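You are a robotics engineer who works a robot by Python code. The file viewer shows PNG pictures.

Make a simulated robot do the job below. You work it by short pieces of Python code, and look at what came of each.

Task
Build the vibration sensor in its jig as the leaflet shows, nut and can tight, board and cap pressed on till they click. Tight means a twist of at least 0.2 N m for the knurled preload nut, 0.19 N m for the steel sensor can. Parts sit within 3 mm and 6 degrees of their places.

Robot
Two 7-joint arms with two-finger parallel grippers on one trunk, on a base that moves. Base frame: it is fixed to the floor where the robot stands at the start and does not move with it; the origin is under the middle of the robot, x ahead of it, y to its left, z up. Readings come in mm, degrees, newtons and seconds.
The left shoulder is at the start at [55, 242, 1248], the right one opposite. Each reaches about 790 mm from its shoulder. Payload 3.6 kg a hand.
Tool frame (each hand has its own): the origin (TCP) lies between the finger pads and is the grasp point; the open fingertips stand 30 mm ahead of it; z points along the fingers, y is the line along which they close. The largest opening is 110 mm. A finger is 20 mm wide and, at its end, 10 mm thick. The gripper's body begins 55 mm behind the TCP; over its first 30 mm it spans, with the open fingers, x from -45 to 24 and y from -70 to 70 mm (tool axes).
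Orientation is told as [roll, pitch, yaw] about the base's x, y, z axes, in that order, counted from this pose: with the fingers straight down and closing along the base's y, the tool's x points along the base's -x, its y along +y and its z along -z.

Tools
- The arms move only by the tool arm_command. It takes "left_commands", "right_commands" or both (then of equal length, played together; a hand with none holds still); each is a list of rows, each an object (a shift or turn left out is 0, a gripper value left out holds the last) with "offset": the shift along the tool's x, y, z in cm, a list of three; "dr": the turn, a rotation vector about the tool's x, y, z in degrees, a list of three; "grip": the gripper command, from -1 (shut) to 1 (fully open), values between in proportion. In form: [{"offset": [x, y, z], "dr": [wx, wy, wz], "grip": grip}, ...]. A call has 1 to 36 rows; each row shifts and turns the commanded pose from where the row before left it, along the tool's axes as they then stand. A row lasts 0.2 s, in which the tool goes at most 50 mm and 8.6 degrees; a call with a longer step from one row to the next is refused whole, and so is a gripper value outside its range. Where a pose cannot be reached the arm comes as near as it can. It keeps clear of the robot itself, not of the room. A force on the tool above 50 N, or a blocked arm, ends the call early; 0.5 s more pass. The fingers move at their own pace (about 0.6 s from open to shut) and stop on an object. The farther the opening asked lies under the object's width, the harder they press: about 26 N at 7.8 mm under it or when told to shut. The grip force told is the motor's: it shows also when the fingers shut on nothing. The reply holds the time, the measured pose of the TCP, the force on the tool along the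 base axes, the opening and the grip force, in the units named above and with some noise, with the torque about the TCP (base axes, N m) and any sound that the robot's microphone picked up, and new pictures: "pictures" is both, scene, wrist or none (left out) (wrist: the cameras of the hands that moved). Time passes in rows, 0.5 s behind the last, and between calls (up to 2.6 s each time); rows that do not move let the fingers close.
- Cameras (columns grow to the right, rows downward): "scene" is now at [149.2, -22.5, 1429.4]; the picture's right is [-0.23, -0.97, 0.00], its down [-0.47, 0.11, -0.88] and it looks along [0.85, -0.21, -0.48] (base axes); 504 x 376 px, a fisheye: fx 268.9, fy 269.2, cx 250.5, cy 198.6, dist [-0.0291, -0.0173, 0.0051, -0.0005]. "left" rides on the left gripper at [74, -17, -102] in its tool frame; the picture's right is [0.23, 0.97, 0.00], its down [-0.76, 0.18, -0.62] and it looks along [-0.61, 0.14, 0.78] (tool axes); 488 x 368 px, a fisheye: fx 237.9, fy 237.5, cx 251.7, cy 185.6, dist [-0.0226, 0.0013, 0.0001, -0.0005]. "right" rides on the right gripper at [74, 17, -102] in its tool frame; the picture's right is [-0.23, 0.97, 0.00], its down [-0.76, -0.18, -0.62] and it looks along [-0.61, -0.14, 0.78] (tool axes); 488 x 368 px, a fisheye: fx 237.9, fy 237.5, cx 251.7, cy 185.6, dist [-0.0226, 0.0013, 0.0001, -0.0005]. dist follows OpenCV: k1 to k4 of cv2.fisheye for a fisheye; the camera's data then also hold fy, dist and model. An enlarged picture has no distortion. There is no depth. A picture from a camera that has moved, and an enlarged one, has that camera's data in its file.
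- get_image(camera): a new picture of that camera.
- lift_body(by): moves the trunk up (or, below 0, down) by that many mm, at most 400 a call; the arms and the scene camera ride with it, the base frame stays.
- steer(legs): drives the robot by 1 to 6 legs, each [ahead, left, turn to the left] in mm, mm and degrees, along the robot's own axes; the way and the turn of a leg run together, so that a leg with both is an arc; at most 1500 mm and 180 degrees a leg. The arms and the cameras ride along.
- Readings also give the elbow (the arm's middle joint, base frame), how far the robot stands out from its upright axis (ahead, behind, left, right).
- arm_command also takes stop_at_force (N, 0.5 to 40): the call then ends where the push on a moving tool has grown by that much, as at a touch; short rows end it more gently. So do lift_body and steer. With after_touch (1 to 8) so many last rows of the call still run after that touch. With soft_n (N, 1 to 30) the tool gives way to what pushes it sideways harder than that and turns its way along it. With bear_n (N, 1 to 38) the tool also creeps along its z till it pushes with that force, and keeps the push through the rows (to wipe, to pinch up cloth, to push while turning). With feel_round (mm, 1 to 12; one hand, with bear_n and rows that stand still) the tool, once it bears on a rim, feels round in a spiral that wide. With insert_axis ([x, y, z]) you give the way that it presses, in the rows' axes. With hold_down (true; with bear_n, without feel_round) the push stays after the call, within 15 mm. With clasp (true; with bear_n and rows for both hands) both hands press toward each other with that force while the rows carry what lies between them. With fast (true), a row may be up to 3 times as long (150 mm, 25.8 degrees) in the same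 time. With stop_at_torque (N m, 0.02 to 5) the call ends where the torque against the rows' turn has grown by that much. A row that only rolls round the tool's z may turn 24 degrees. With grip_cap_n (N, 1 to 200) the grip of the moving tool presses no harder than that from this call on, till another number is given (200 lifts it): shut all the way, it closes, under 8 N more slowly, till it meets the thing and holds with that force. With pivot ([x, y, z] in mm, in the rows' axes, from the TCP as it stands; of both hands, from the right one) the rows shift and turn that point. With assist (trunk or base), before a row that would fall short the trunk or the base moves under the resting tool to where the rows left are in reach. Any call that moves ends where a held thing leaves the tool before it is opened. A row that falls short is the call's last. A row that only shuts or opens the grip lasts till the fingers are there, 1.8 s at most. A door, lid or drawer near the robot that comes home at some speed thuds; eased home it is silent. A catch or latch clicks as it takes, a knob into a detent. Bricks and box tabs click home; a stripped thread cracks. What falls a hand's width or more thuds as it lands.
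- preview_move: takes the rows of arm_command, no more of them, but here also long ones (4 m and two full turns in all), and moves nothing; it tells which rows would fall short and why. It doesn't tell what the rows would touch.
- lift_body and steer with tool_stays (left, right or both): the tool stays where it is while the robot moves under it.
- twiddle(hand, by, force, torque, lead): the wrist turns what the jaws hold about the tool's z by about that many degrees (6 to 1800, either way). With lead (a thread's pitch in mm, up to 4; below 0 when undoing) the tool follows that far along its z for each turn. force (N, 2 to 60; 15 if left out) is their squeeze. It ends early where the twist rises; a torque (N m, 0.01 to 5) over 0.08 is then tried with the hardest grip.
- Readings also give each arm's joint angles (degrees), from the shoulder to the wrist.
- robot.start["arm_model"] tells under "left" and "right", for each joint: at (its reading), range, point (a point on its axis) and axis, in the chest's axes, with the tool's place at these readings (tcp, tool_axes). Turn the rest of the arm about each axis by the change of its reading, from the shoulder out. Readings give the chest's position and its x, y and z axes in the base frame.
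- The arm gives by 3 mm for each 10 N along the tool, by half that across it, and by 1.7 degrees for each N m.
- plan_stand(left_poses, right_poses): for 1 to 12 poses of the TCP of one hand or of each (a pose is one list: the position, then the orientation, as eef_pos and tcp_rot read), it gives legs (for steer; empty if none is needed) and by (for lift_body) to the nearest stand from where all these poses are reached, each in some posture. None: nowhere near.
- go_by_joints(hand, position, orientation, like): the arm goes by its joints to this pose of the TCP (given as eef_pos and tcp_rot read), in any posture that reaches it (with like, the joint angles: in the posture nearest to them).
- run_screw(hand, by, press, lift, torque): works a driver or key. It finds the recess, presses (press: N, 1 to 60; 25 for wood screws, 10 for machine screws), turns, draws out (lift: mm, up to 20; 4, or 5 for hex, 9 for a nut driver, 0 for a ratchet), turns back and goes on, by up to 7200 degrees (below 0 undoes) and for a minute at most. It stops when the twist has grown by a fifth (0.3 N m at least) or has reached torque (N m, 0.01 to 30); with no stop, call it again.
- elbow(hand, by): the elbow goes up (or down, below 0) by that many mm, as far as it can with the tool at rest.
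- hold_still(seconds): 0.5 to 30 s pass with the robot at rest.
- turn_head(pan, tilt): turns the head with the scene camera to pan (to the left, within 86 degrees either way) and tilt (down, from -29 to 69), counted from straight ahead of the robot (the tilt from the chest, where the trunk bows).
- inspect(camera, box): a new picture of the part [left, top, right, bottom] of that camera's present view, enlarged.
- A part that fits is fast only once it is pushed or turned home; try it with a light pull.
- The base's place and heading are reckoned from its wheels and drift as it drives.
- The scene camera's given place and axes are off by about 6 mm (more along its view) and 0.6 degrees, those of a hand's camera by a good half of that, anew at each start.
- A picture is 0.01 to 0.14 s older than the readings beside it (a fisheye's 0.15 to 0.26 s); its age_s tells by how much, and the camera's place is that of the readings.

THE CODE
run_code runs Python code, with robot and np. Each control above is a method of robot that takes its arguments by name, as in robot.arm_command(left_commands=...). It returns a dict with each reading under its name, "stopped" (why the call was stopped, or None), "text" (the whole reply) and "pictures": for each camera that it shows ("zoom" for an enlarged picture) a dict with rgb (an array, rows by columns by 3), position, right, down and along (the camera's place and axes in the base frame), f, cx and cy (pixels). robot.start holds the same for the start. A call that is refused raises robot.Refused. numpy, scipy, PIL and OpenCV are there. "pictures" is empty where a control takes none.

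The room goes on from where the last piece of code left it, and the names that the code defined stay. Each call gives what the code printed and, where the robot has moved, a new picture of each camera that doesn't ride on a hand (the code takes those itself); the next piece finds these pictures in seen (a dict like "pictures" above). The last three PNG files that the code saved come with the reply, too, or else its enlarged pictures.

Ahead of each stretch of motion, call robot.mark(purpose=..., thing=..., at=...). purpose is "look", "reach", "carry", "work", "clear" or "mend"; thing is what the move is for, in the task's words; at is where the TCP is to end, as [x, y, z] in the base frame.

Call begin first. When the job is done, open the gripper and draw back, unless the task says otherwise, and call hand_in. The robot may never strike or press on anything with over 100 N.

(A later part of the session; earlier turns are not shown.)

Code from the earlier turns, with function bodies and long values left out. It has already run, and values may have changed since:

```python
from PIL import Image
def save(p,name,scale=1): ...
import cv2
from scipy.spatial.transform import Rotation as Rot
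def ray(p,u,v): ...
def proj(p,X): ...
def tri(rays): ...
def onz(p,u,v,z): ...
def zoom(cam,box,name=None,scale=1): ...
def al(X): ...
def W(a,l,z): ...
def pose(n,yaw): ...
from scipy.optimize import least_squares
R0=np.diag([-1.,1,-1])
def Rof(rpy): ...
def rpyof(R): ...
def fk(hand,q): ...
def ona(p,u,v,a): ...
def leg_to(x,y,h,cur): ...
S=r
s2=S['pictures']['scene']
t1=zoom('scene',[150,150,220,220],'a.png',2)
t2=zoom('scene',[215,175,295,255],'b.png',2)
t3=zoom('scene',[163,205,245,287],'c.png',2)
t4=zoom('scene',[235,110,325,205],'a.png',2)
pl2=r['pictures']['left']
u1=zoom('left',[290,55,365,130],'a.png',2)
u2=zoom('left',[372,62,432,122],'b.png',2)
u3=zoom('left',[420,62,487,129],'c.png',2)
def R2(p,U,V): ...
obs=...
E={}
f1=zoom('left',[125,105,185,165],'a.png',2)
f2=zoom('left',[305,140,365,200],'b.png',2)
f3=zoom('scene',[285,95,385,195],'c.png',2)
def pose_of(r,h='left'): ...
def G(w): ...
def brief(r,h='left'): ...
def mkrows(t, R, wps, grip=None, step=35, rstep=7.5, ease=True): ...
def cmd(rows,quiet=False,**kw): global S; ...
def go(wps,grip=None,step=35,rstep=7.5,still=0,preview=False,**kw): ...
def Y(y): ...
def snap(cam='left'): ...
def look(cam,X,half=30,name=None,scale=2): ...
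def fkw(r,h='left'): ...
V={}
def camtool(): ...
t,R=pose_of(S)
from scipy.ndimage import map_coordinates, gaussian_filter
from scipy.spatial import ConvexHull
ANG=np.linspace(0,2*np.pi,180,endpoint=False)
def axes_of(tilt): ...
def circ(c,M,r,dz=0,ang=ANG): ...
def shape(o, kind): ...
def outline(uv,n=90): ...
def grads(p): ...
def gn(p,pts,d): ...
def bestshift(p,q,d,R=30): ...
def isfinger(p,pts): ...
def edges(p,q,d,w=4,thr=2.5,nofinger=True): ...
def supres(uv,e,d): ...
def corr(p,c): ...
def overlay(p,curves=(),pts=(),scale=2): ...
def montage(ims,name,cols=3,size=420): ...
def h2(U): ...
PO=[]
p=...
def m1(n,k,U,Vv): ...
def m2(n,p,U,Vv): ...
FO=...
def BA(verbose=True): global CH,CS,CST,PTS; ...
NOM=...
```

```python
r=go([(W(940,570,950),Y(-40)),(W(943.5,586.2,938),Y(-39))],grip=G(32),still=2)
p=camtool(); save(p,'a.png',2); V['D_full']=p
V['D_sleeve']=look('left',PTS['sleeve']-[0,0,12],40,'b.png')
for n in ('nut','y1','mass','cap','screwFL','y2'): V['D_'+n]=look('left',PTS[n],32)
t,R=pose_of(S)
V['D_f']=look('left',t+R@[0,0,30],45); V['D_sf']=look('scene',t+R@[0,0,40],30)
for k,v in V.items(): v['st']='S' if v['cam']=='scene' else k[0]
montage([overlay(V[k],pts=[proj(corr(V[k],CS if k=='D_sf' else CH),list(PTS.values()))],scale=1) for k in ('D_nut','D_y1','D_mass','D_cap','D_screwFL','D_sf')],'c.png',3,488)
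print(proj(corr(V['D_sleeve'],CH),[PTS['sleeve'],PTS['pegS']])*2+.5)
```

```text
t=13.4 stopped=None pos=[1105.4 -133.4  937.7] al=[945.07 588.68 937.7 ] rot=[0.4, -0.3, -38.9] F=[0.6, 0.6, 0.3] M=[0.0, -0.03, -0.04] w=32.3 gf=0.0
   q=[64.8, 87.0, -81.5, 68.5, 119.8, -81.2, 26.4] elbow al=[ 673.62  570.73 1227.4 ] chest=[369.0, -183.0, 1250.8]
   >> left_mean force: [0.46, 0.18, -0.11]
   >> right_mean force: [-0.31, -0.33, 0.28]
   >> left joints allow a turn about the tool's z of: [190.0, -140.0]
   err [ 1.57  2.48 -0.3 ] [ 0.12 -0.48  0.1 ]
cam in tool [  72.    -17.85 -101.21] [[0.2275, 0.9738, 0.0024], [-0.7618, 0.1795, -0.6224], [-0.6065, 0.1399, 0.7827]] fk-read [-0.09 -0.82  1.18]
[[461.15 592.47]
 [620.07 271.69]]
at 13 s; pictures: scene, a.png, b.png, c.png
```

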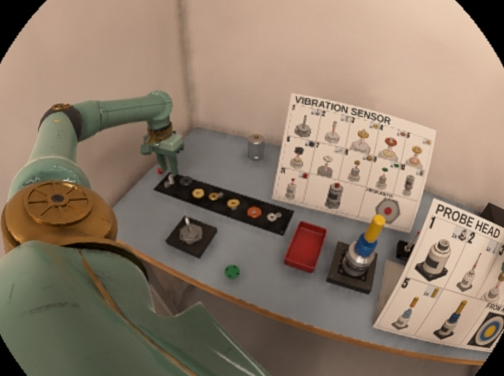

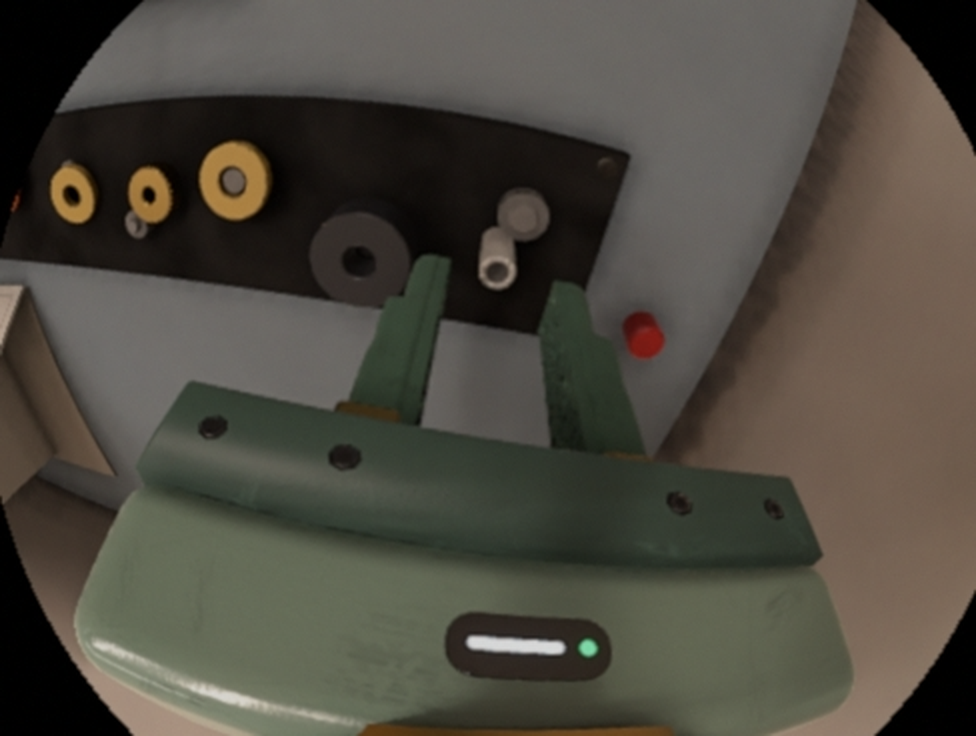

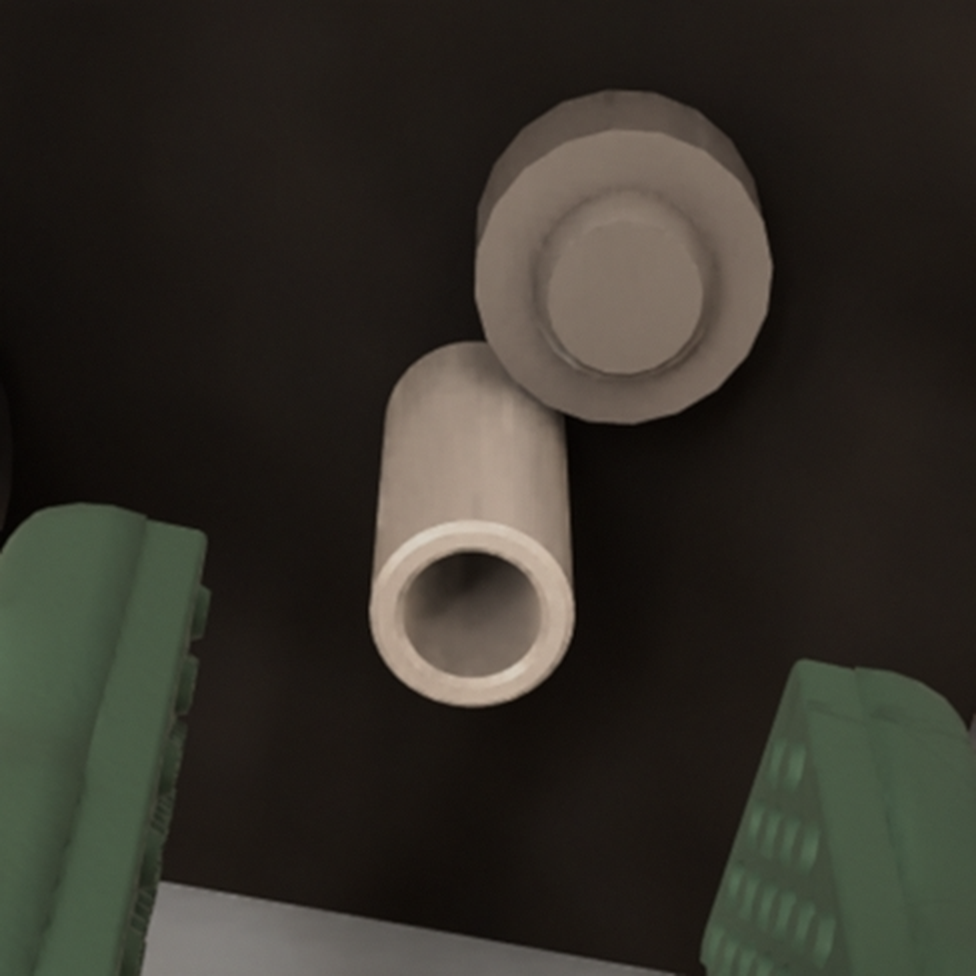

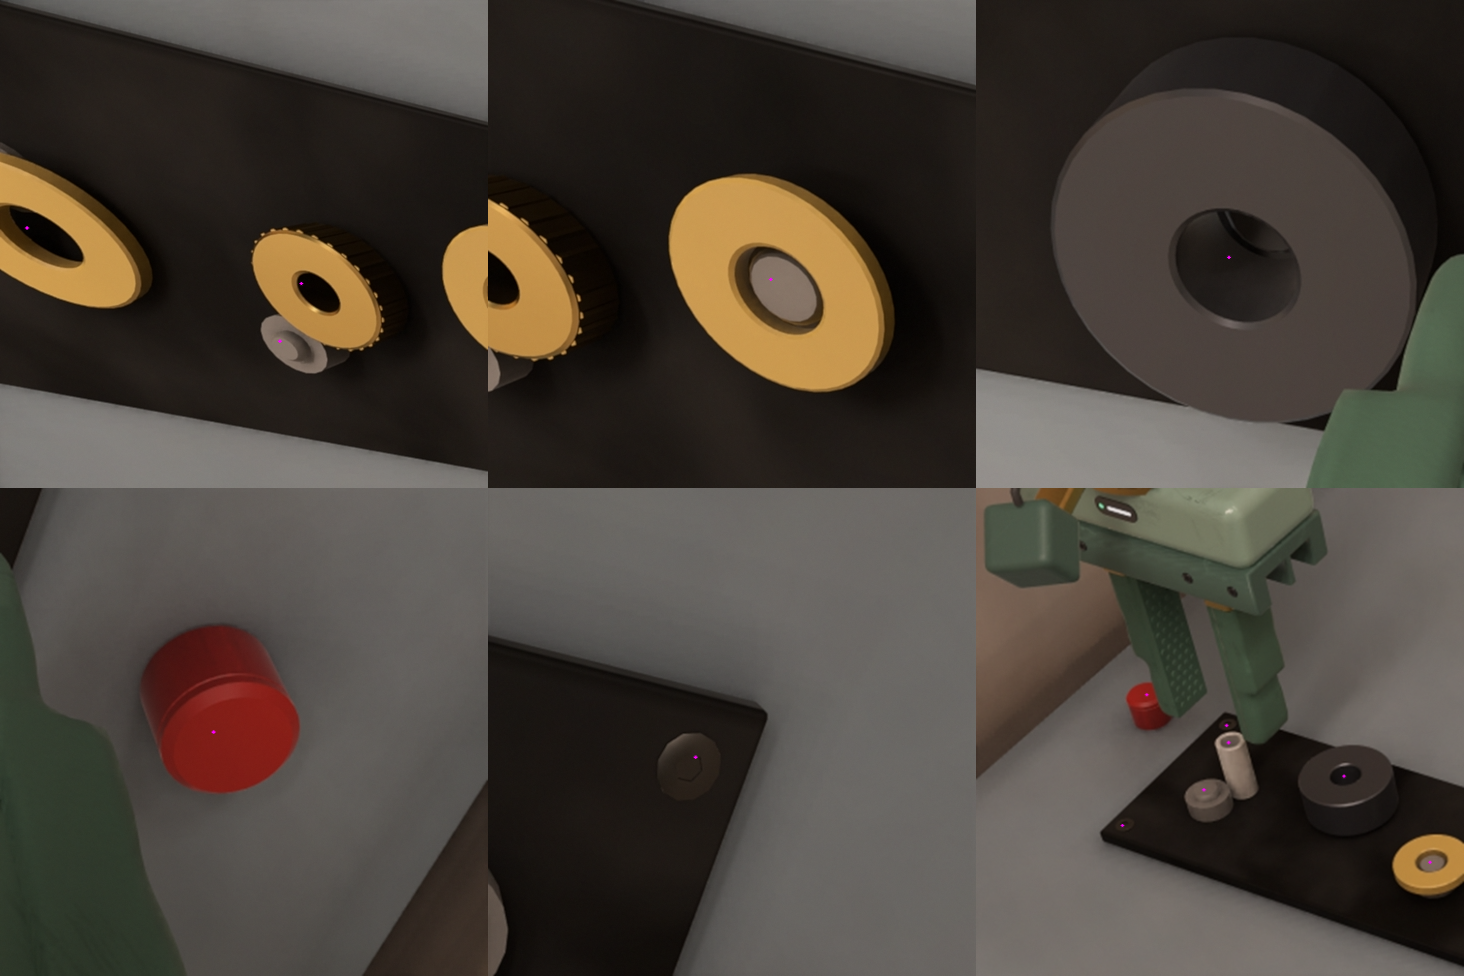

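```python
m2('sleeve','D_sleeve',471,615); m2('pegS','D_sleeve',626,295); m1('nut','D_nut',317,293); m1('pegN','D_nut',288,349); m1('y1','D_y1',775,288); m1('mass','D_mass',1236,269); m1('cap','D_cap',230,738); m1('screwFL','D_screwFL',688,766); m1('y2','D_nut',40,236)
PO=[o for o in PO if not (o[0]=='cap' and o[1]['st'] in 'ABC')]
FO+=[(V['D_sleeve'],[10,-16.1,30],208,531),(V['D_sleeve'],[10,16.1,30],797,658),(V['D_sleeve'],[-10,16.1,30],699,948)]
def corr(p,c):
    M=np.stack([p['right'],p['down'],p['along']],1); U_,_,V_=np.linalg.svd(M); M=U_@V_
    M2=M@Rot.from_rotvec(np.radians(c[3:6])).as_matrix()
    q=dict(p); q['position']=p['position']+M@np.array(c[:3]); q['right'],q['down'],q['along']=M2.T
    if len(c)>6:
        q['f']=p['f']*(1+c[6]/100); q['fy']=p.get('fy',p['f'])*(1+c[6]/100)
    return q
def fromtcp(p,tR=None):
    t,R=p['tcp'] if tR is None else tR; q=dict(p); q['position']=t+R@NOM['position']
    for k in ('right','down','along'): q[k]=R@NOM[k]
    return q
def BA(verbose=True,sp=.5,sr=.08,sf=1e-3,usetcp=False):
    global CH,CS,CST,PTS
    names=sorted({o[0] for o in PO}); sts=sorted({o[1]['st'] for o in PO}-{'S'})
    X0=[tri([ray(o[1],o[2],o[3]) for o in PO if o[0]==n])[0] for n in names]
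    def un(x): return x[:7],x[7:14],{s_:np.r_[x[14+6*i:20+6*i],0] for i,s_ in enumerate(sts)},dict(zip(names,x[14+6*len(sts):].reshape(-1,3)))
    def res(x):
        ch,cs,cst,P_=un(x); o=[]; cache={}
        def cc(p):
            if id(p) not in cache: cache[id(p)]=corr(p,cs) if p['cam']=='scene' else corr(fromtcp(p) if usetcp else p,ch+cst.get(p['st'],0))
            return cache[id(p)]
        for n,p,u,v in PO: o+=list((proj(cc(p),P_[n])-[u,v])/0.7)
        for p,xt,U,Vv in FO:
            if p['cam']=='scene':
                t,R=p['tcp']; o+=list((proj(cc(p),t+R@xt)-[h2(U),h2(Vv)])/3)
            else:
                q=dict(p); q.update(NOM); o+=list((proj(corr(q,ch),xt)-[h2(U),h2(Vv)])/3)
        o+=list(ch/[3,3,3,.4,.4,.4,sf])+list(cs/[6,6,10,.7,.7,.7,sf])
        for s_ in sts: o+=list(cst[s_][:6]/[sp,sp,sp,sr,sr,sr])
        for grp in (('screwFL','screwFR','screwBL','screwBR'),('jFL','jFR','jBL','jBR')):
            zz=np.array([P_[g][2] for g in grp]); o+=list((zz-zz.mean())/.1)
        return np.array(o)
    x0=np.r_[np.zeros(14+6*len(sts)),np.ravel(X0)]
    sol=least_squares(res,x0,loss='soft_l1',max_nfev=30); CH,CS,CST,PTS=un(sol.x)
    r=sol.fun[:2*len(PO)].reshape(-1,2)*.7; print('cost',sol.cost,'rms',np.sqrt((r**2).mean()))
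    print('hand',CH,'scene',CS); print(CST)
    for n in (names if verbose else ['sleeve','stud','screwFL','screwFR','washer']): print(n,al(PTS[n]))
    if verbose:
        for o,e in zip(PO,r):
            if np.abs(e).max()>1.5: print(o[0],o[1]['st'],e)
        print(sol.fun[2*len(PO):2*len(PO)+2*len(FO)].reshape(-1,2)*3)
import time; t_=time.time()
BA(False,.1,.02); BA(False,.1,.02,1.); BA(False,.1,.02,usetcp=True); BA(False,.1,.02,1.,usetcp=True); print(time.time()-t_)
```

```text
cost 69.38055319969027 rms 0.718227078178081
hand [ 2.6   1.78 -1.49  0.29 -0.35  0.14 -0.  ] scene [-0.41 -0.8   0.23 -0.37  0.26  0.34 -0.  ]
{'A': array([ 0.02, -0.01, -0.06,  0.01,  0.02,  0.01,  0.  ]), 'B': array([ 0.02,  0.03,  0.  , -0.  , -0.01, -0.  ,  0.  ]), 'C': array([-0.02,  0.17,  0.09, -0.09,  0.01, -0.04,  0.  ]), 'D': array([-0.01, -0.45, -0.09,  0.02, -0.02,  0.01,  0.  ])}
sleeve [944.57 587.01 893.38]
stud [798.08 418.29 939.88]
screwFL [904.49 620.01 865.82]
screwFR [907.27 217.1  865.77]
washer [942.28 257.57 866.52]
cost 100.1078413022499 rms 1.1171628177769748
hand [ 2.32  1.43 -2.49  0.08 -0.25  0.04  0.06] scene [ 0.82 -0.56  0.43 -0.29  0.16  0.24  0.03]
{'A': array([ 0.06,  0.  , -0.04,  0.01,  0.03,  0.03,  0.  ]), 'B': array([ 0.04,  0.04,  0.01, -0.01, -0.01, -0.  ,  0.  ]), 'C': array([-0.03,  0.25,  0.05, -0.04,  0.01, -0.06,  0.  ]), 'D': array([-0.04, -0.65, -0.13,  0.03, -0.02,  0.01,  0.  ])}
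sleeve [943.82 586.69 894.69]
stud [797.81 417.65 941.01]
screwFL [903.96 619.56 866.86]
screwFR [907.69 217.21 866.77]
washer [942.61 257.72 867.52]
cost 67.53114906309648 rms 0.7575586986018272
hand [ 2.31  1.73 -1.54  0.27 -0.27  0.17 -0.  ] scene [ 0.11 -3.07 -0.61 -0.59  0.16  0.43 -0.  ]
{'A': array([ 0.06,  0.01, -0.05,  0.01,  0.02,  0.02,  0.  ]), 'B': array([-0.11,  0.06,  0.12, -0.03, -0.03, -0.01,  0.  ]), 'C': array([ 0.53, -0.07, -0.06,  0.01,  0.03,  0.  ,  0.  ]), 'D': array([-0.21, -0.  , -0.02,  0.  , -0.04, -0.01,  0.  ])}
sleeve [944.37 588.29 892.7 ]
stud [797.51 419.18 940.14]
screwFL [904.02 621.73 864.93]
screwFR [906.79 217.44 864.89]
washer [941.84 258.1  865.77]
cost 52.87007812003077 rms 0.49931669710857557
hand [ 2.64  1.98 -0.08  0.41 -0.36  0.24 -0.57] scene [-0.48 -3.41  0.92 -0.66  0.2   0.51 -0.27]
{'A': array([ 0.02,  0.02, -0.04,  0.  ,  0.01,  0.01,  0.  ]), 'B': array([-0.04,  0.04,  0.1 , -0.02, -0.01, -0.01,  0.  ]), 'C': array([ 0.89, -0.06, -0.04,  0.01,  0.02,  0.  ,  0.  ]), 'D': array([-0.04, -0.  , -0.03,  0.  , -0.01, -0.  ,  0.  ])}
sleeve [944.48 588.68 892.24]
stud [797.74 419.79 939.33]
screwFL [904.08 622.16 864.6 ]
screwFR [906.19 217.53 864.57]
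washer [941.28 258.17 865.46]
27.139305591583252
at 13 s; pictures: none, as the robot has not moved
```

```python
import inspect as _i
_ls=least_squares
def least_squares(f,x0,**k):
    if k.get('max_nfev')==30: k=dict(method='lm')
    return _ls(f,x0,**k)
BA(False,.8,.15,usetcp=True); BA(False,.8,.15,1.);  BA(True,.8,.15)
```

```text
cost 40.467618777481114 rms 0.39615059740636926
hand [ 2.52  0.73 -0.67 -0.05 -0.29 -0.01 -0.  ] scene [-0.47 -1.22  0.81 -0.42  0.24  0.21 -0.  ]
{'A': array([ 0.33,  0.52, -0.61,  0.07,  0.04,  0.07,  0.  ]), 'B': array([-0.22, -0.13,  0.29, -0.06,  0.02,  0.  ,  0.  ]), 'C': array([ 0.21, -0.47,  0.14, -0.01,  0.05,  0.  ,  0.  ]), 'D': array([-0.34, -0.25,  0.18,  0.06, -0.17, -0.08,  0.  ])}
sleeve [944.59 587.83 891.95]
stud [798.21 418.64 938.96]
screwFL [904.42 620.88 864.26]
screwFR [908.29 217.44 864.21]
washer [943.2  258.13 865.19]
cost 40.30316966336858 rms 0.3918939932683479
hand [ 2.67  0.76 -0.65 -0.03 -0.34 -0.01 -0.01] scene [-0.39 -0.72  2.55 -0.36  0.29  0.18 -0.11]
{'A': array([ 0.05,  0.31, -0.55,  0.07,  0.05,  0.07,  0.  ]), 'B': array([ 0.64, -0.05,  0.24, -0.  , -0.08, -0.03,  0.  ]), 'C': array([-0.6 , -0.2 ,  0.49, -0.09,  0.1 , -0.04,  0.  ]), 'D': array([ 0.05, -0.49, -0.16,  0.08, -0.12,  0.01,  0.  ])}
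sleeve [945.07 586.88 892.2 ]
stud [798.88 417.96 938.97]
screwFL [905.   619.76 864.63]
screwFR [908.87 217.07 864.59]
washer [943.74 257.68 865.54]
cost 40.3205289245453 rms 0.3918299549929664
hand [ 2.67  0.76 -0.66 -0.03 -0.35 -0.01 -0.  ] scene [-0.31 -0.72  1.88 -0.35  0.28  0.18 -0.  ]
{'A': array([ 0.09,  0.29, -0.55,  0.07,  0.05,  0.07,  0.  ]), 'B': array([ 0.66, -0.06,  0.24,  0.  , -0.08, -0.03,  0.  ]), 'C': array([-0.59, -0.2 ,  0.49, -0.08,  0.1 , -0.04,  0.  ]), 'D': array([ 0.04, -0.49, -0.15,  0.08, -0.12,  0.01,  0.  ])}
board [752.71 278.36 868.25]
cap [973.51 660.89 871.67]
hexBL [826.83 433.79 877.46]
hexBR [827.18 401.58 877.26]
hexFL [771.25 433.27 877.11]
hexFR [771.63 400.95 877.77]
hexL [798.98 449.92 876.51]
hexR [799.53 385.55 876.89]
jBL [835.65 458.41 874.07]
jBR [836.39 376.98 874.07]
jFL [761.68 457.93 874.06]
jFR [762.34 376.27 874.06]
jcBL [844.58 467.72 873.68]
jcBR [845.43 368.26 874.12]
mass [955.44 536.29 883.28]
nut [939.95 431.55 874.95]
orange [932.58 304.13 874.92]
pegN [955.94 419.01 874.47]
pegS [930.1  593.36 874.63]
pegW [957.6  244.51 868.51]
screwBL [978.86 620.5  864.65]
screwBR [982.66 217.71 864.66]
screwFL [905.   619.74 864.66]
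screwFR [908.85 217.11 864.62]
sleeve [945.06 586.86 892.22]
stud [798.88 417.98 938.98]
washer [943.72 257.71 865.57]
y1 [930.85 478.35 876.85]
y2 [942.12 371.21 872.04]
[[-1.02 -0.04]
 [-0.09  3.36]
 [ 2.81 -1.72]
 [-0.54  5.13]
 [ 4.17 -0.94]
 [-2.87 -1.73]
 [-2.89 -2.14]
 [-1.02  0.82]
 [-1.53  0.44]
 [ 1.27  0.75]
 [ 3.96  0.22]
 [-2.77 -2.28]
 [-1.94 -0.55]]
at 13 s; pictures: none, as the robot has not moved
```

```python
def cc(p):
    if 'pose' in p: q=dict(p); q.update(p['pose']); return q
    return corr(p,CS) if p['cam']=='scene' else corr(p,CH+CST.get(p.get('st'),0))
def fitcyl(o0,pics,free,kinds=('sil',),ws=(10,5,3),cam=cc,thr=2.5,n=90,nofinger=True):
    o=np.array(o0,float); cs=[cam(p) for p in pics]; free=list(free)
    for w in ws:
        ed=[]
        for p,c in zip(pics,cs):
            for k in kinds:
                q,d=outline(proj(c,shape(o,k)),n); e,d=edges(p,q,d,w,thr,nofinger); ed.append((p,c,k,e,d))
        def res(x):
            oo=o.copy(); oo[free]=x
            return np.concatenate([supres(proj(c,shape(oo,k)),e,d) for p,c,k,e,d in ed if len(e)])
        sol=_ls(res,o[free],loss='cauchy',f_scale=max(w/5,.5),diff_step=None); o[free]=sol.x
    ims=[]
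    for p,c in zip(pics,cs):
        im=overlay(p,[outline(proj(c,shape(o,k)),60)[0] for k in kinds],[e for pp,_,k,e,d in ed if pp is p and len(e)])
        uv=proj(c,shape(o,'sil'))*2; m=uv.mean(0); hw=int(max(np.ptp(uv,axis=0))/2+30)
        im=cv2.getRectSubPix(im,(2*hw,2*hw),(float(m[0]),float(m[1]))); ims.append(im)
    return o,float(np.median(np.abs(sol.fun))),ims
O={}; IM=[]
def F(n,o0,pics,free,**k):
    o,e,ims=fitcyl(o0,[V[p] if isinstance(p,str) else p for p in pics],free,**k); O[n]=o; print(n,al(o[:3]),o[3:],round(e,2)); IM.extend(ims[:4])
F('sleeve',[*PTS['sleeve'],0,0,6,28,4.3],['B_mass','C_sleeve','D_sleeve',t1],[0,1,2,5,6])
F('y1',[*PTS['y1'],0,0,16,4,6.4],['B_y1','C_y1','D_y1',t1],[0,1,2,5,6])
F('orange',[*PTS['orange'],0,0,17,2,6.4],['B_orange','C_orange',u1,t2],[0,1,2,5,6])
F('washer',[*PTS['washer'],0,0,11,1.5,4.3],['C_orange','C_washer',u1,t2],[0,1,2,5,6])
F('y2',[*PTS['y2'],3,14,16,4,6.4],['B_y2','C_y2','D_y2',t2,u2],[0,1,2,3,4,5,6],ws=(14,8,4,3))
F('cap',[*PTS['cap'],0,0,8,12,4],['D_cap','C_cap','B_sleeve',t1],[0,1,2,5,6])
montage(IM[:12],'a.png',4,360); montage(IM[12:],'b.png',4,360); IM=[]
F('mass',[*PTS['mass'],0,0,20,18,6.4],['B_mass','C_mass','D_mass',t1],[0,1,2,5,7],kinds=('top','hole'),thr=1.2)
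F('nut',[*PTS['nut'],0,0,12.5,10,4],['B_nut','D_nut',u2,t1],[0,1,2,5,7],kinds=('top','hole'))
F('board',[*PTS['board'],0,0,18,1.6,4],[u3,t3],[0,1,2,5],nofinger=False)
F('boss',[*W(799,417.7,886),0,0,23,8,4],['B_stud',t3,'C_stud'],[0,1,2,5],kinds=('top',))
montage(IM,'c.png',4,360)
```

```text
sleeve [945.23 586.88 892.05] [ 0.    0.    6.24 27.97  4.3 ] 0.31
y1 [931.33 478.5  876.34] [ 0.    0.   15.98  3.99  6.4 ] 0.24
orange [932.88 304.01 874.48] [ 0.    0.   17.94  0.14  6.4 ] 0.26
washer [943.78 257.54 865.71] [ 0.    0.   11.92  0.36  4.3 ] 0.24
y2 [942.31 371.2  871.93] [-0.86 11.84 15.9   4.13  6.4 ] 0.3
cap [973.25 660.48 872.49] [ 0.    0.    8.61 13.8   4.  ] 0.54
mass [955.37 536.24 883.1 ] [ 0.    0.   20.01 18.    6.69] 0.41
nut [939.99 431.43 874.39] [ 0.    0.   13.06 10.    4.36] 0.42
board [753.04 278.43 867.72] [ 0.    0.   17.87  1.6   4.  ] 0.32
boss [799.18 417.45 887.1 ] [ 0.    0.   22.79  8.    4.  ] 0.29
at 13 s; pictures: a.png, b.png, c.png
```

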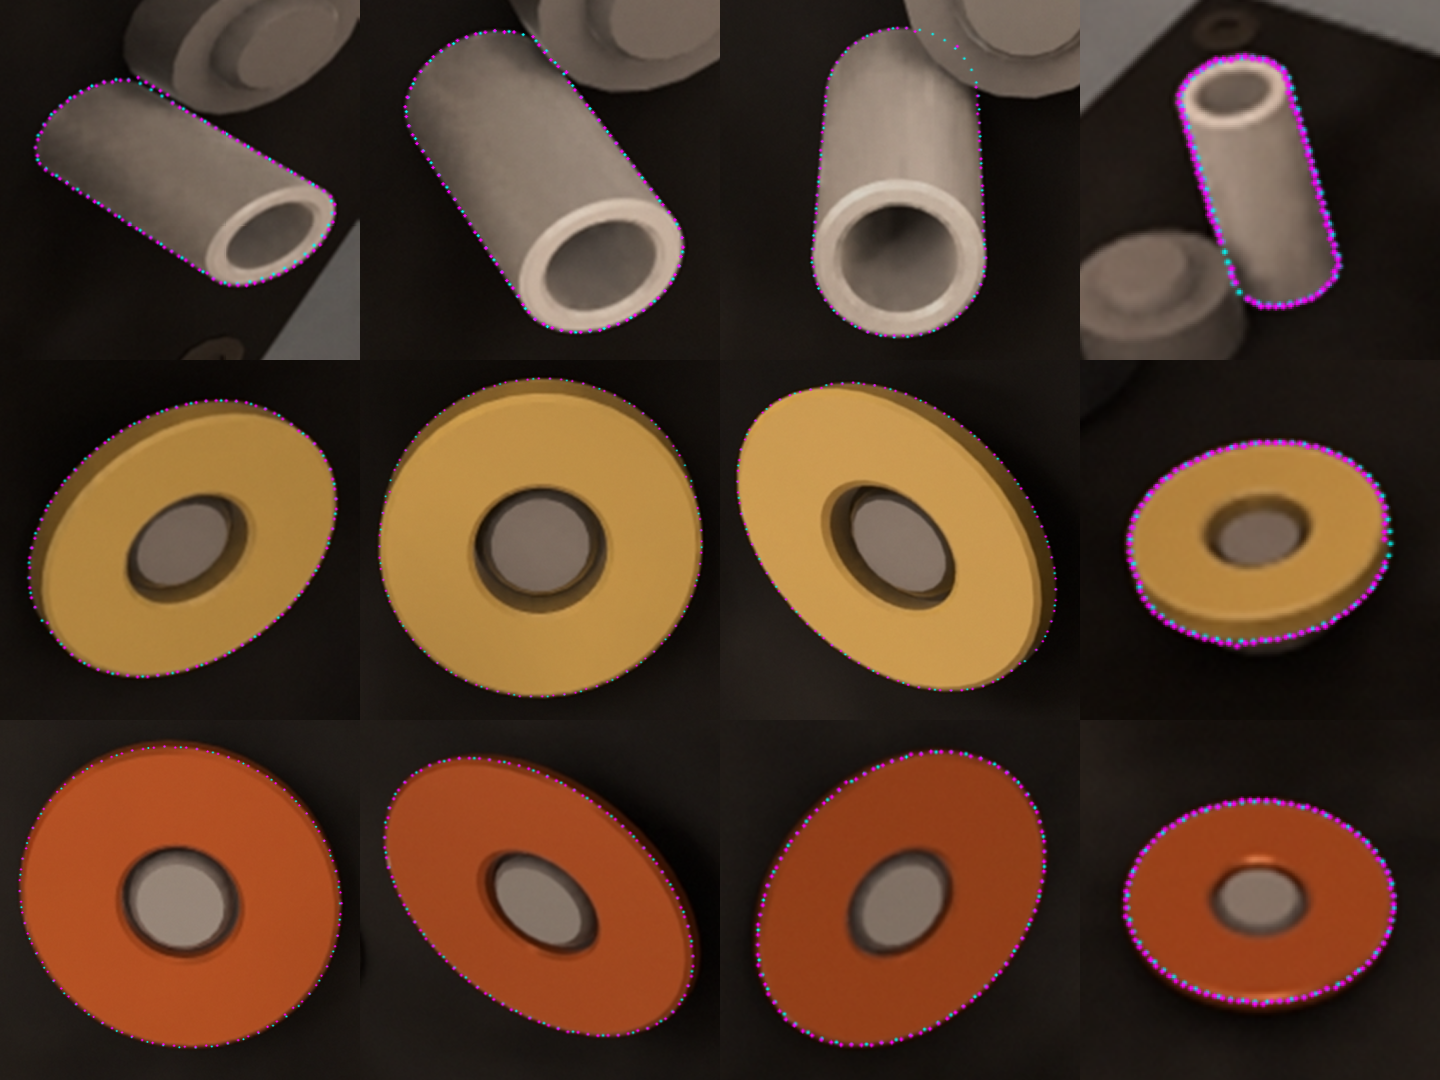

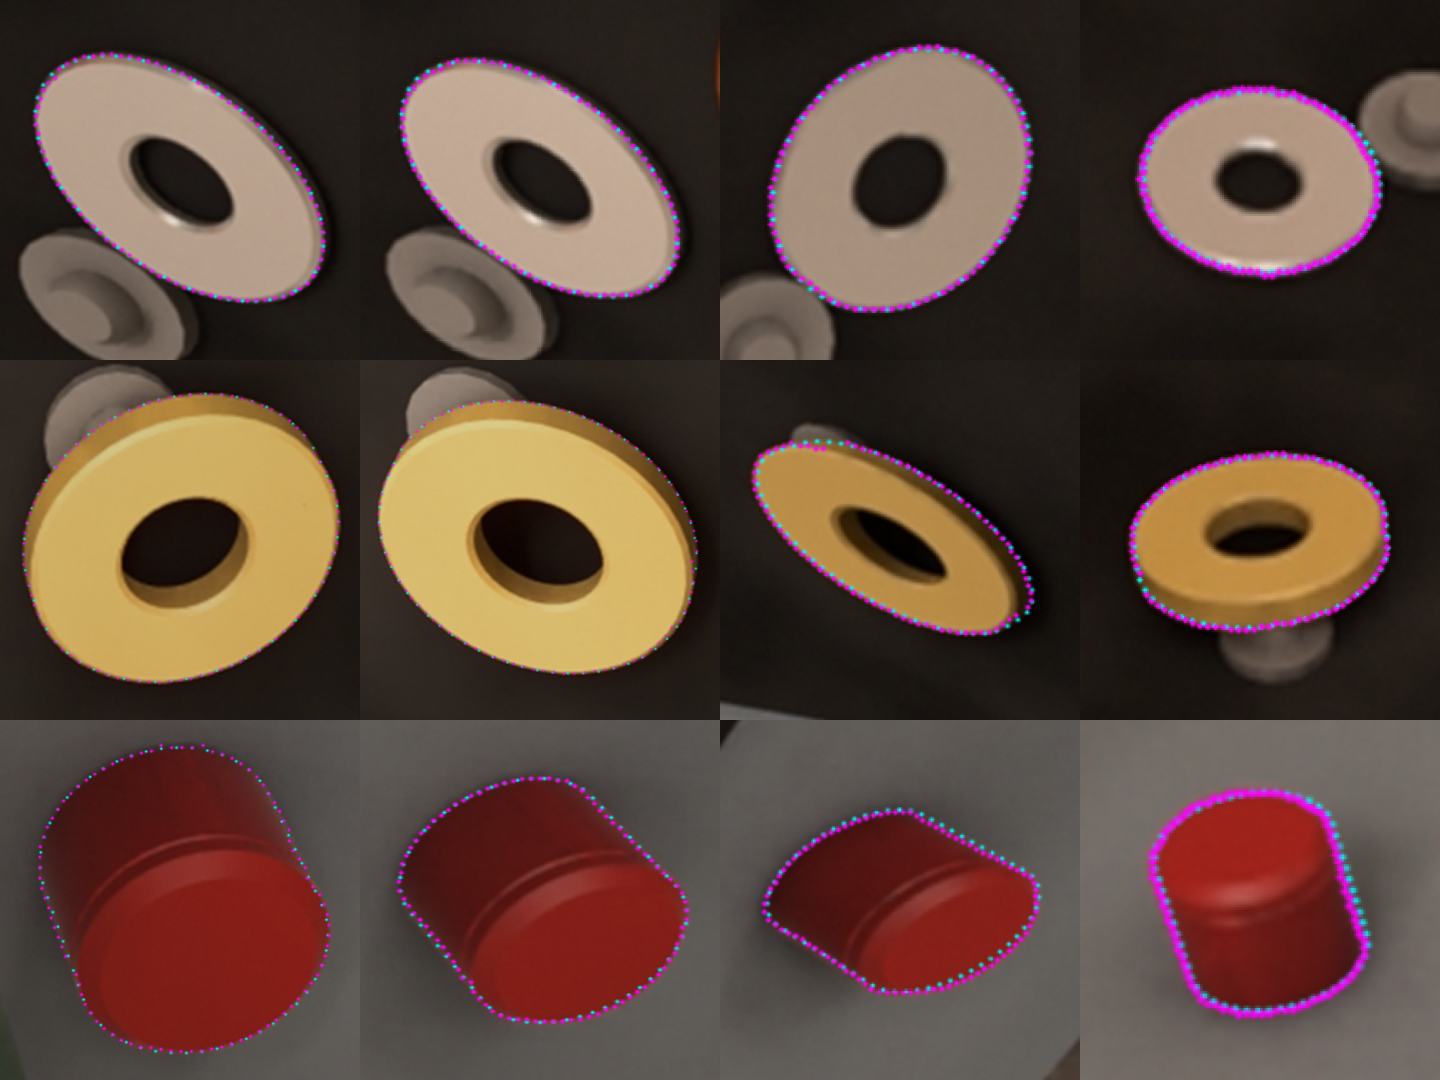

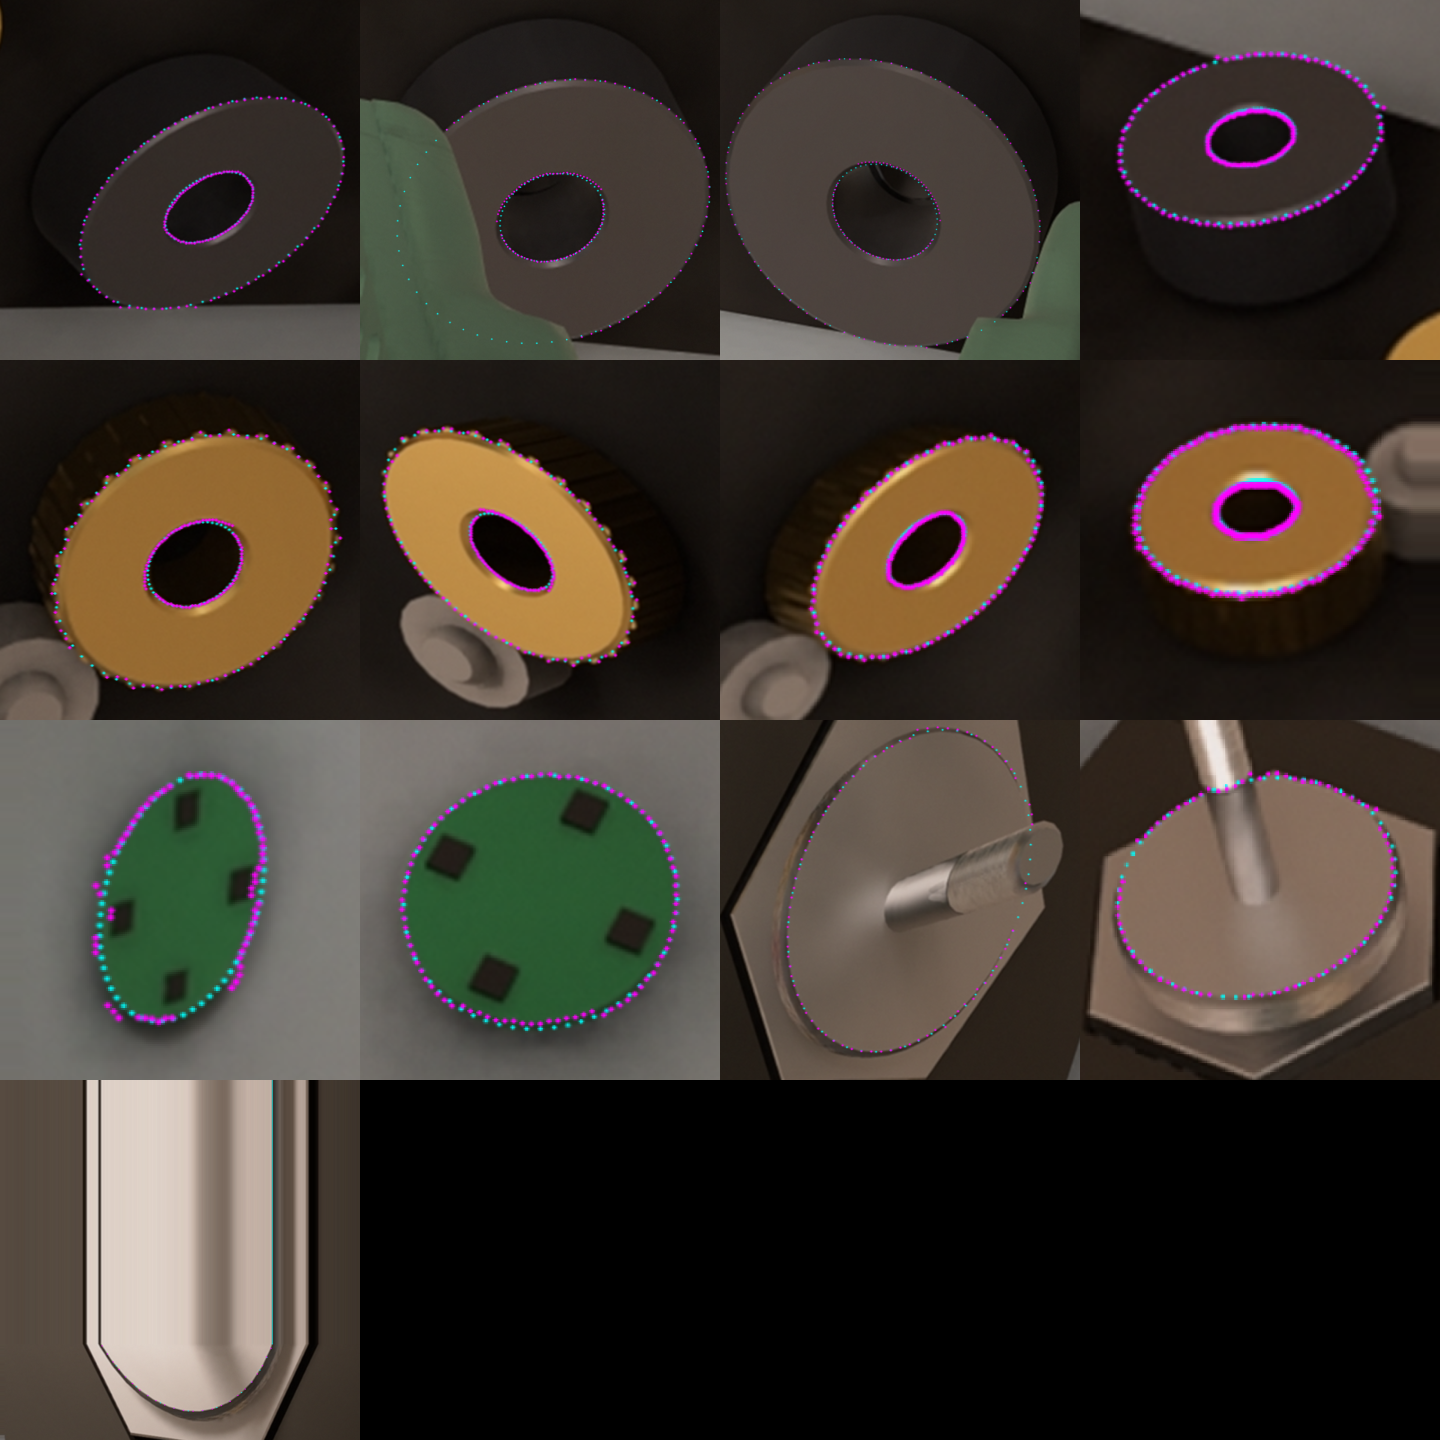

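```python
def ct(p):
    # hand camera in the upright tool frame (x ahead, y left, z up)
    q=dict(p); q.update({k:R0@v for k,v in NOM.items()}); return corr(q,CH)
def toolpose(c):
    q=ct(c); Mc=np.stack([c['right'],c['down'],c['along']],1); Mt=np.stack([q['right'],q['down'],q['along']],1)
    Ru=Mc@Mt.T; return c['position']-Ru@q['position'],Ru@R0
tv,Rv=toolpose(cc(V['D_sleeve'])); print('vision tool',al(tv),rpyof(Rv))
def gofrom(t,R,wps,grip=None,step=35,rstep=7.5,still=2,**kw):
    return cmd(mkrows(t,R,wps,grip,step,rstep)+[{} for _ in range(still)],**kw)
tgt=np.r_[O['sleeve'][:2],907.5]
robot.mark(purpose='reach',thing='sleeve',at=tgt.tolist())
gofrom(tv,Rv,[(tgt,Y(-39))],step=15)
def intool(o,tR=None):
    t,R=pose_of(S) if tR is None else tR; Ru=R@R0; o=np.array(o,float); o[:3]=Ru.T@(o[:3]-t); n=Ru.T@axes_of(o[3:5])[:,2]
    ax=np.cross([0,0,1],n); o[3:5]=np.degrees(ax/max(np.linalg.norm(ax),1e-9)*np.arccos(np.clip(n[2],-1,1)))[:2]; return o
def lookt(xyz=(0,0,-30),half=45,name=None):
    p=snap(); u,v=proj(ct(p),xyz); u=np.clip(u,half,488-half); v=np.clip(v,half,368-half)
    z=zoom('left',[u-half,v-half,u+half,v+half],name,2); z['cam']='left'; z['tcp']=pose_of(S); z['S']=S; return z
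p=camtool(); z=lookt((0,0,-28),45)
o,e,ims=fitcyl(intool(O['sleeve']),[z],[0,1,2],cam=ct,ws=(20,10,5,3)); print(o,e); Image.fromarray(overlay(z,[outline(proj(ct(z),shape(o,'sil')))[0]])).save('a.png')
```

```text
vision tool [945.94 587.07 936.96] [  0.14  -0.16 -38.92]
t=14.5 stopped=None pos=[1103.  -135.7  908.3] al=[944.64 585.39 908.3 ] rot=[0.4, -0.3, -38.9] F=[-0.5, -0.1, -0.2] M=[-0.02, 0.0, 0.03] w=32.3 gf=0.1
   q=[61.7, 84.6, -82.9, 65.9, 119.5, -75.8, 23.6] elbow al=[ 681.49  565.89 1218.8 ] chest=[369.0, -183.0, 1250.8]
   >> left_mean force: [0.64, -0.14, -0.52]
   >> right_mean force: [-0.09, -0.29, -0.31]
   >> left joints allow a turn about the tool's z of: [190.0, -150.0]
cam in tool [ 72.59 -16.03 -99.4 ] [[0.2263, 0.9741, -0.0011], [-0.7629, 0.1765, -0.6219], [-0.6056, 0.1415, 0.7831]] fk-read [1.26 0.68 1.42]
[  0.35   2.38 -16.3   -0.4    0.3    6.24  27.97   4.3 ] 0.2131819503110819
at 15 s; pictures: scene, a.png
```

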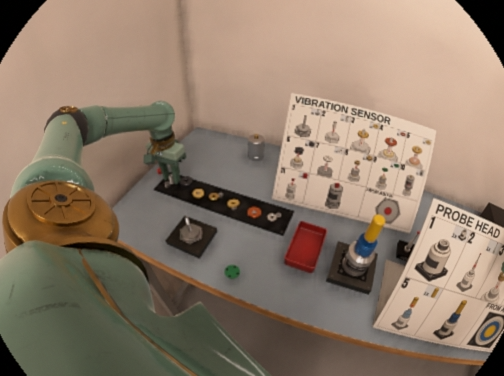

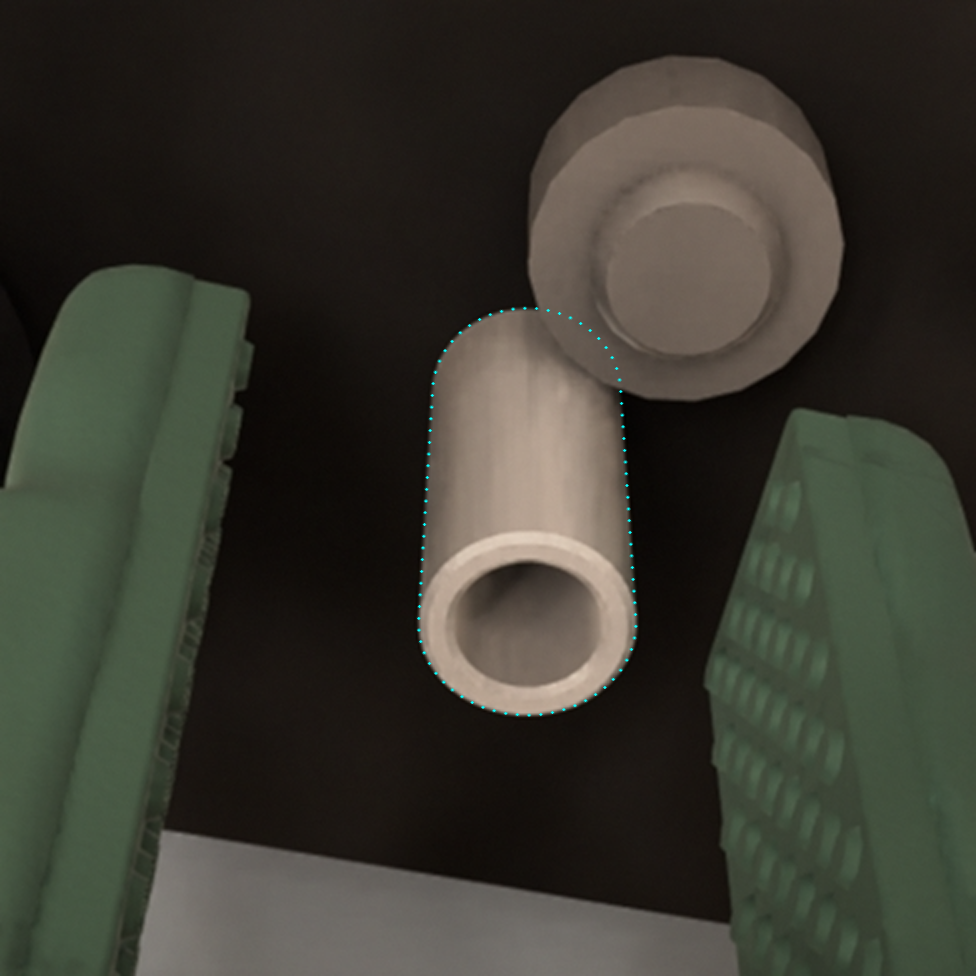

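```python
def row(x=0,y=0,z=0,rot=(0,0,0),grip=None):
    # upright tool frame, mm and degrees
    r={'offset':[-float(x)/10,float(y)/10,-float(z)/10],'dr':[-float(rot[0]),float(rot[1]),-float(rot[2])]}
    if grip is not None: r['grip']=grip
    return r
cmd([row(0.3,2.4,0),{'grip':-1},{},{}],grip_cap_n=14)
p=camtool(); z=lookt((0,0,-28),40)
o[:2]=0
o,e,ims=fitcyl(o,[z],[0,1,2],cam=ct,ws=(14,8,5,3)); print(o,e)
o2,e,ims=fitcyl(o,[z],[0,1,2,3,4],cam=ct,ws=(5,3)); print(o2,e)
Image.fromarray(overlay(z,[outline(proj(ct(z),shape(o2,'sil')))[0]])).save('a.png')
print(proj(ct(z),intool([*PTS['pegS'],0,0,5,2,0])[:3])*2+.5)
zs=look('scene',O['sleeve'][:3],25,'b.png')
```

```text
t=16.7 stopped=None pos=[1105.7 -133.4  908.3] al=[945.3  588.87 908.3 ] rot=[0.0, -0.2, -38.9] F=[-0.8, 0.0, -0.1] M=[0.01, 0.01, -0.05] w=11.6 gf=12.0
   q=[61.5, 84.7, -82.7, 65.5, 120.1, -75.9, 22.9] elbow al=[ 682.69  567.76 1218.4 ] chest=[369.0, -183.0, 1250.8]
   >> left_mean force: [-0.01, 0.04, 0.43]
   >> right_mean force: [0.3, 0.08, -0.14]
   >> left joints allow a turn about the tool's z of: [190.0, -150.0]
cam in tool [  73.16  -19.1  -101.26] [[0.2271, 0.974, 0.0006], [-0.7613, 0.1779, -0.6235], [-0.6074, 0.1411, 0.7818]] fk-read [-0.68  0.11  2.08]
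[  0.15   0.33 -16.92  -0.4    0.3    6.24  27.97   4.3 ] 0.35744225384343054
[  5.88   1.28 -24.82  -0.83   5.39   6.24  27.97   4.3 ] 0.47232434445493254
[638.97 219.72]
at 17 s; pictures: scene, a.png, b.png
```

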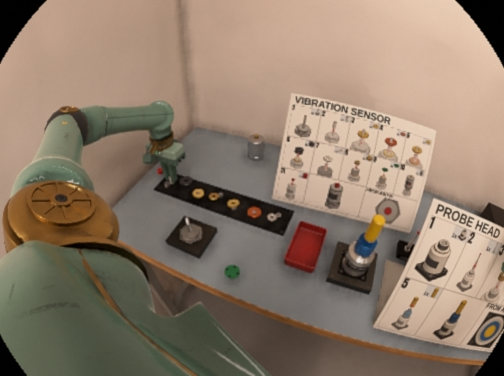

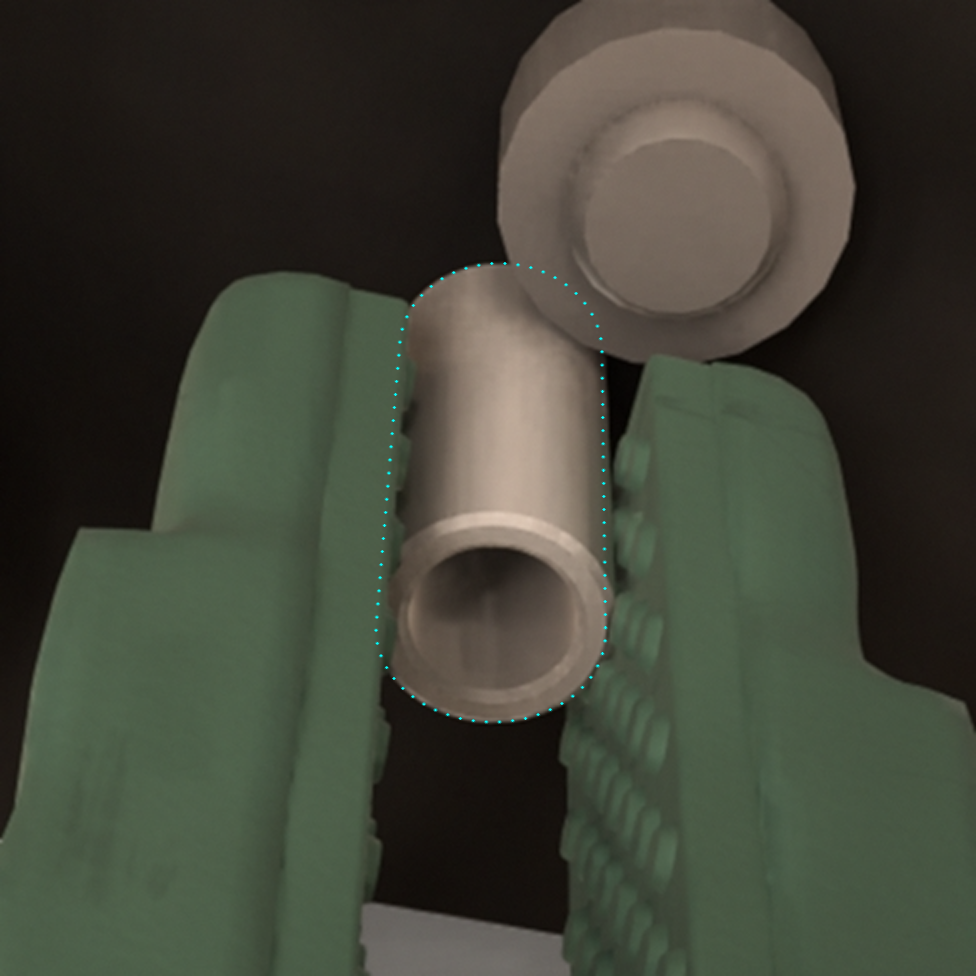

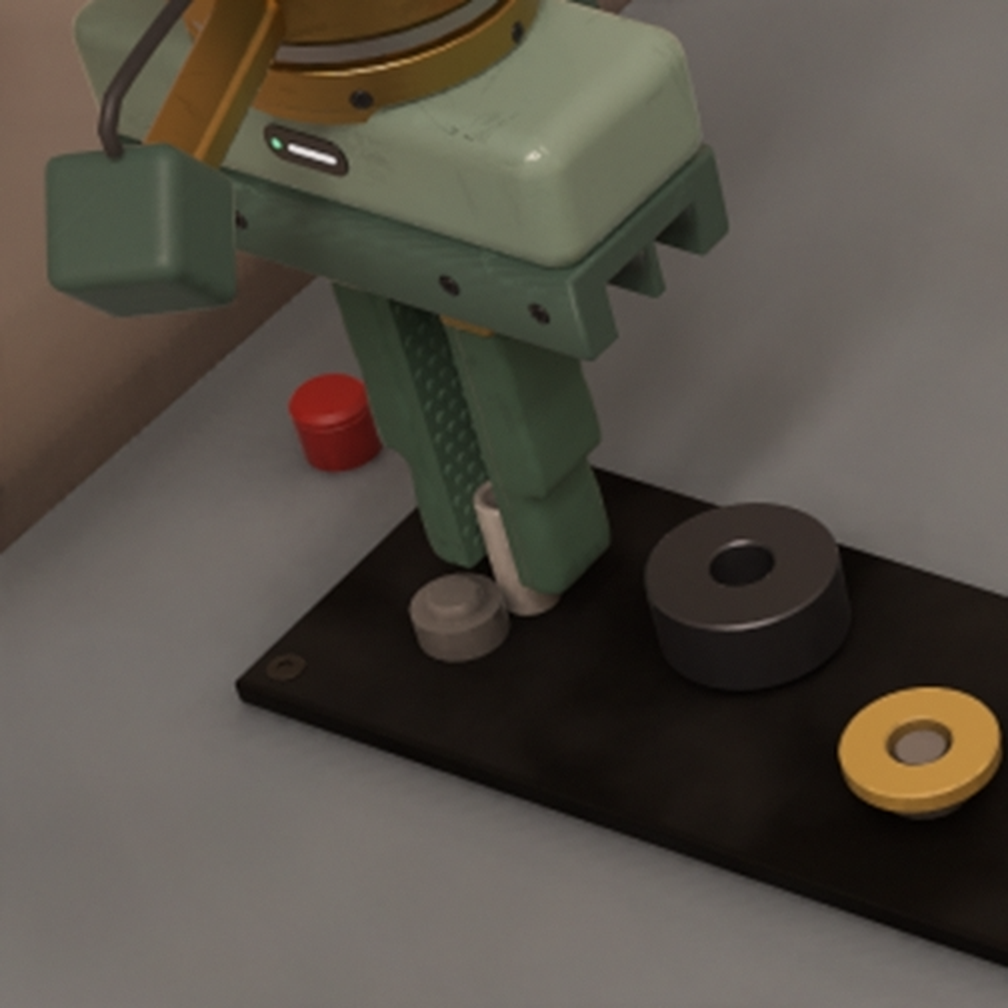

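```python
HELD=o.copy(); JIG=W(799.1,417.6,0)[:2]; ZSTUD=939.0
def J(z): return np.r_[JIG,z]
robot.mark(purpose='carry',thing='sleeve',at=J(933).tolist())
go([(W(945.5,588,935),Y(-39)),(W(920,560,975),Y(-39)),(W(850,478,1000),Y(-39)),(J(996),Y(-39))],step=30,still=3)
p=camtool(); z=lookt((0,0,-28),40,'a.png'); V['E_held']=z
zj=look('left',J(890),55,'b.png'); V['E_jig']=zj
zs=look('scene',J(940),35,'c.png')
print(proj(cc(zj),[PTS[k] for k in ('stud','hexFL','hexFR','hexL','hexR')])*2+.5)
```

```text
t=19.6 stopped=None pos=[ 881.3 -178.6  997.4] al=[798.74 413.04 997.4 ] rot=[0.0, 0.2, -39.1] F=[-0.2, 0.1, 0.7] M=[-0.03, 0.01, 0.01] w=11.5 gf=13.3
   q=[67.8, 104.1, -79.4, 129.2, 110.1, -87.0, 74.8] elbow al=[ 597.7   603.87 1275.2 ] chest=[368.2, -182.3, 1248.2]
   >> left_mean force: [-0.45, -0.05, 0.11]
   >> right_mean force: [-0.05, 0.21, -0.15]
   >> left joints allow a turn about the tool's z of: [250.0, -100.0]
   err [-0.36 -4.56  1.4 ] [ 0.13  0.16 -0.1 ]
cam in tool [  73.61  -17.52 -101.44] [[0.2284, 0.9736, -0.0006], [-0.7611, 0.1782, -0.6237], [-0.6071, 0.1428, 0.7817]] fk-read [-0.47  0.95  0.17]
[[478.31 716.94]
 [654.87 295.6 ]
 [381.98 233.31]
 [716.51 553.48]
 [213.88 444.74]]
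at 20 s; pictures: scene, a.png, b.png, c.png
```

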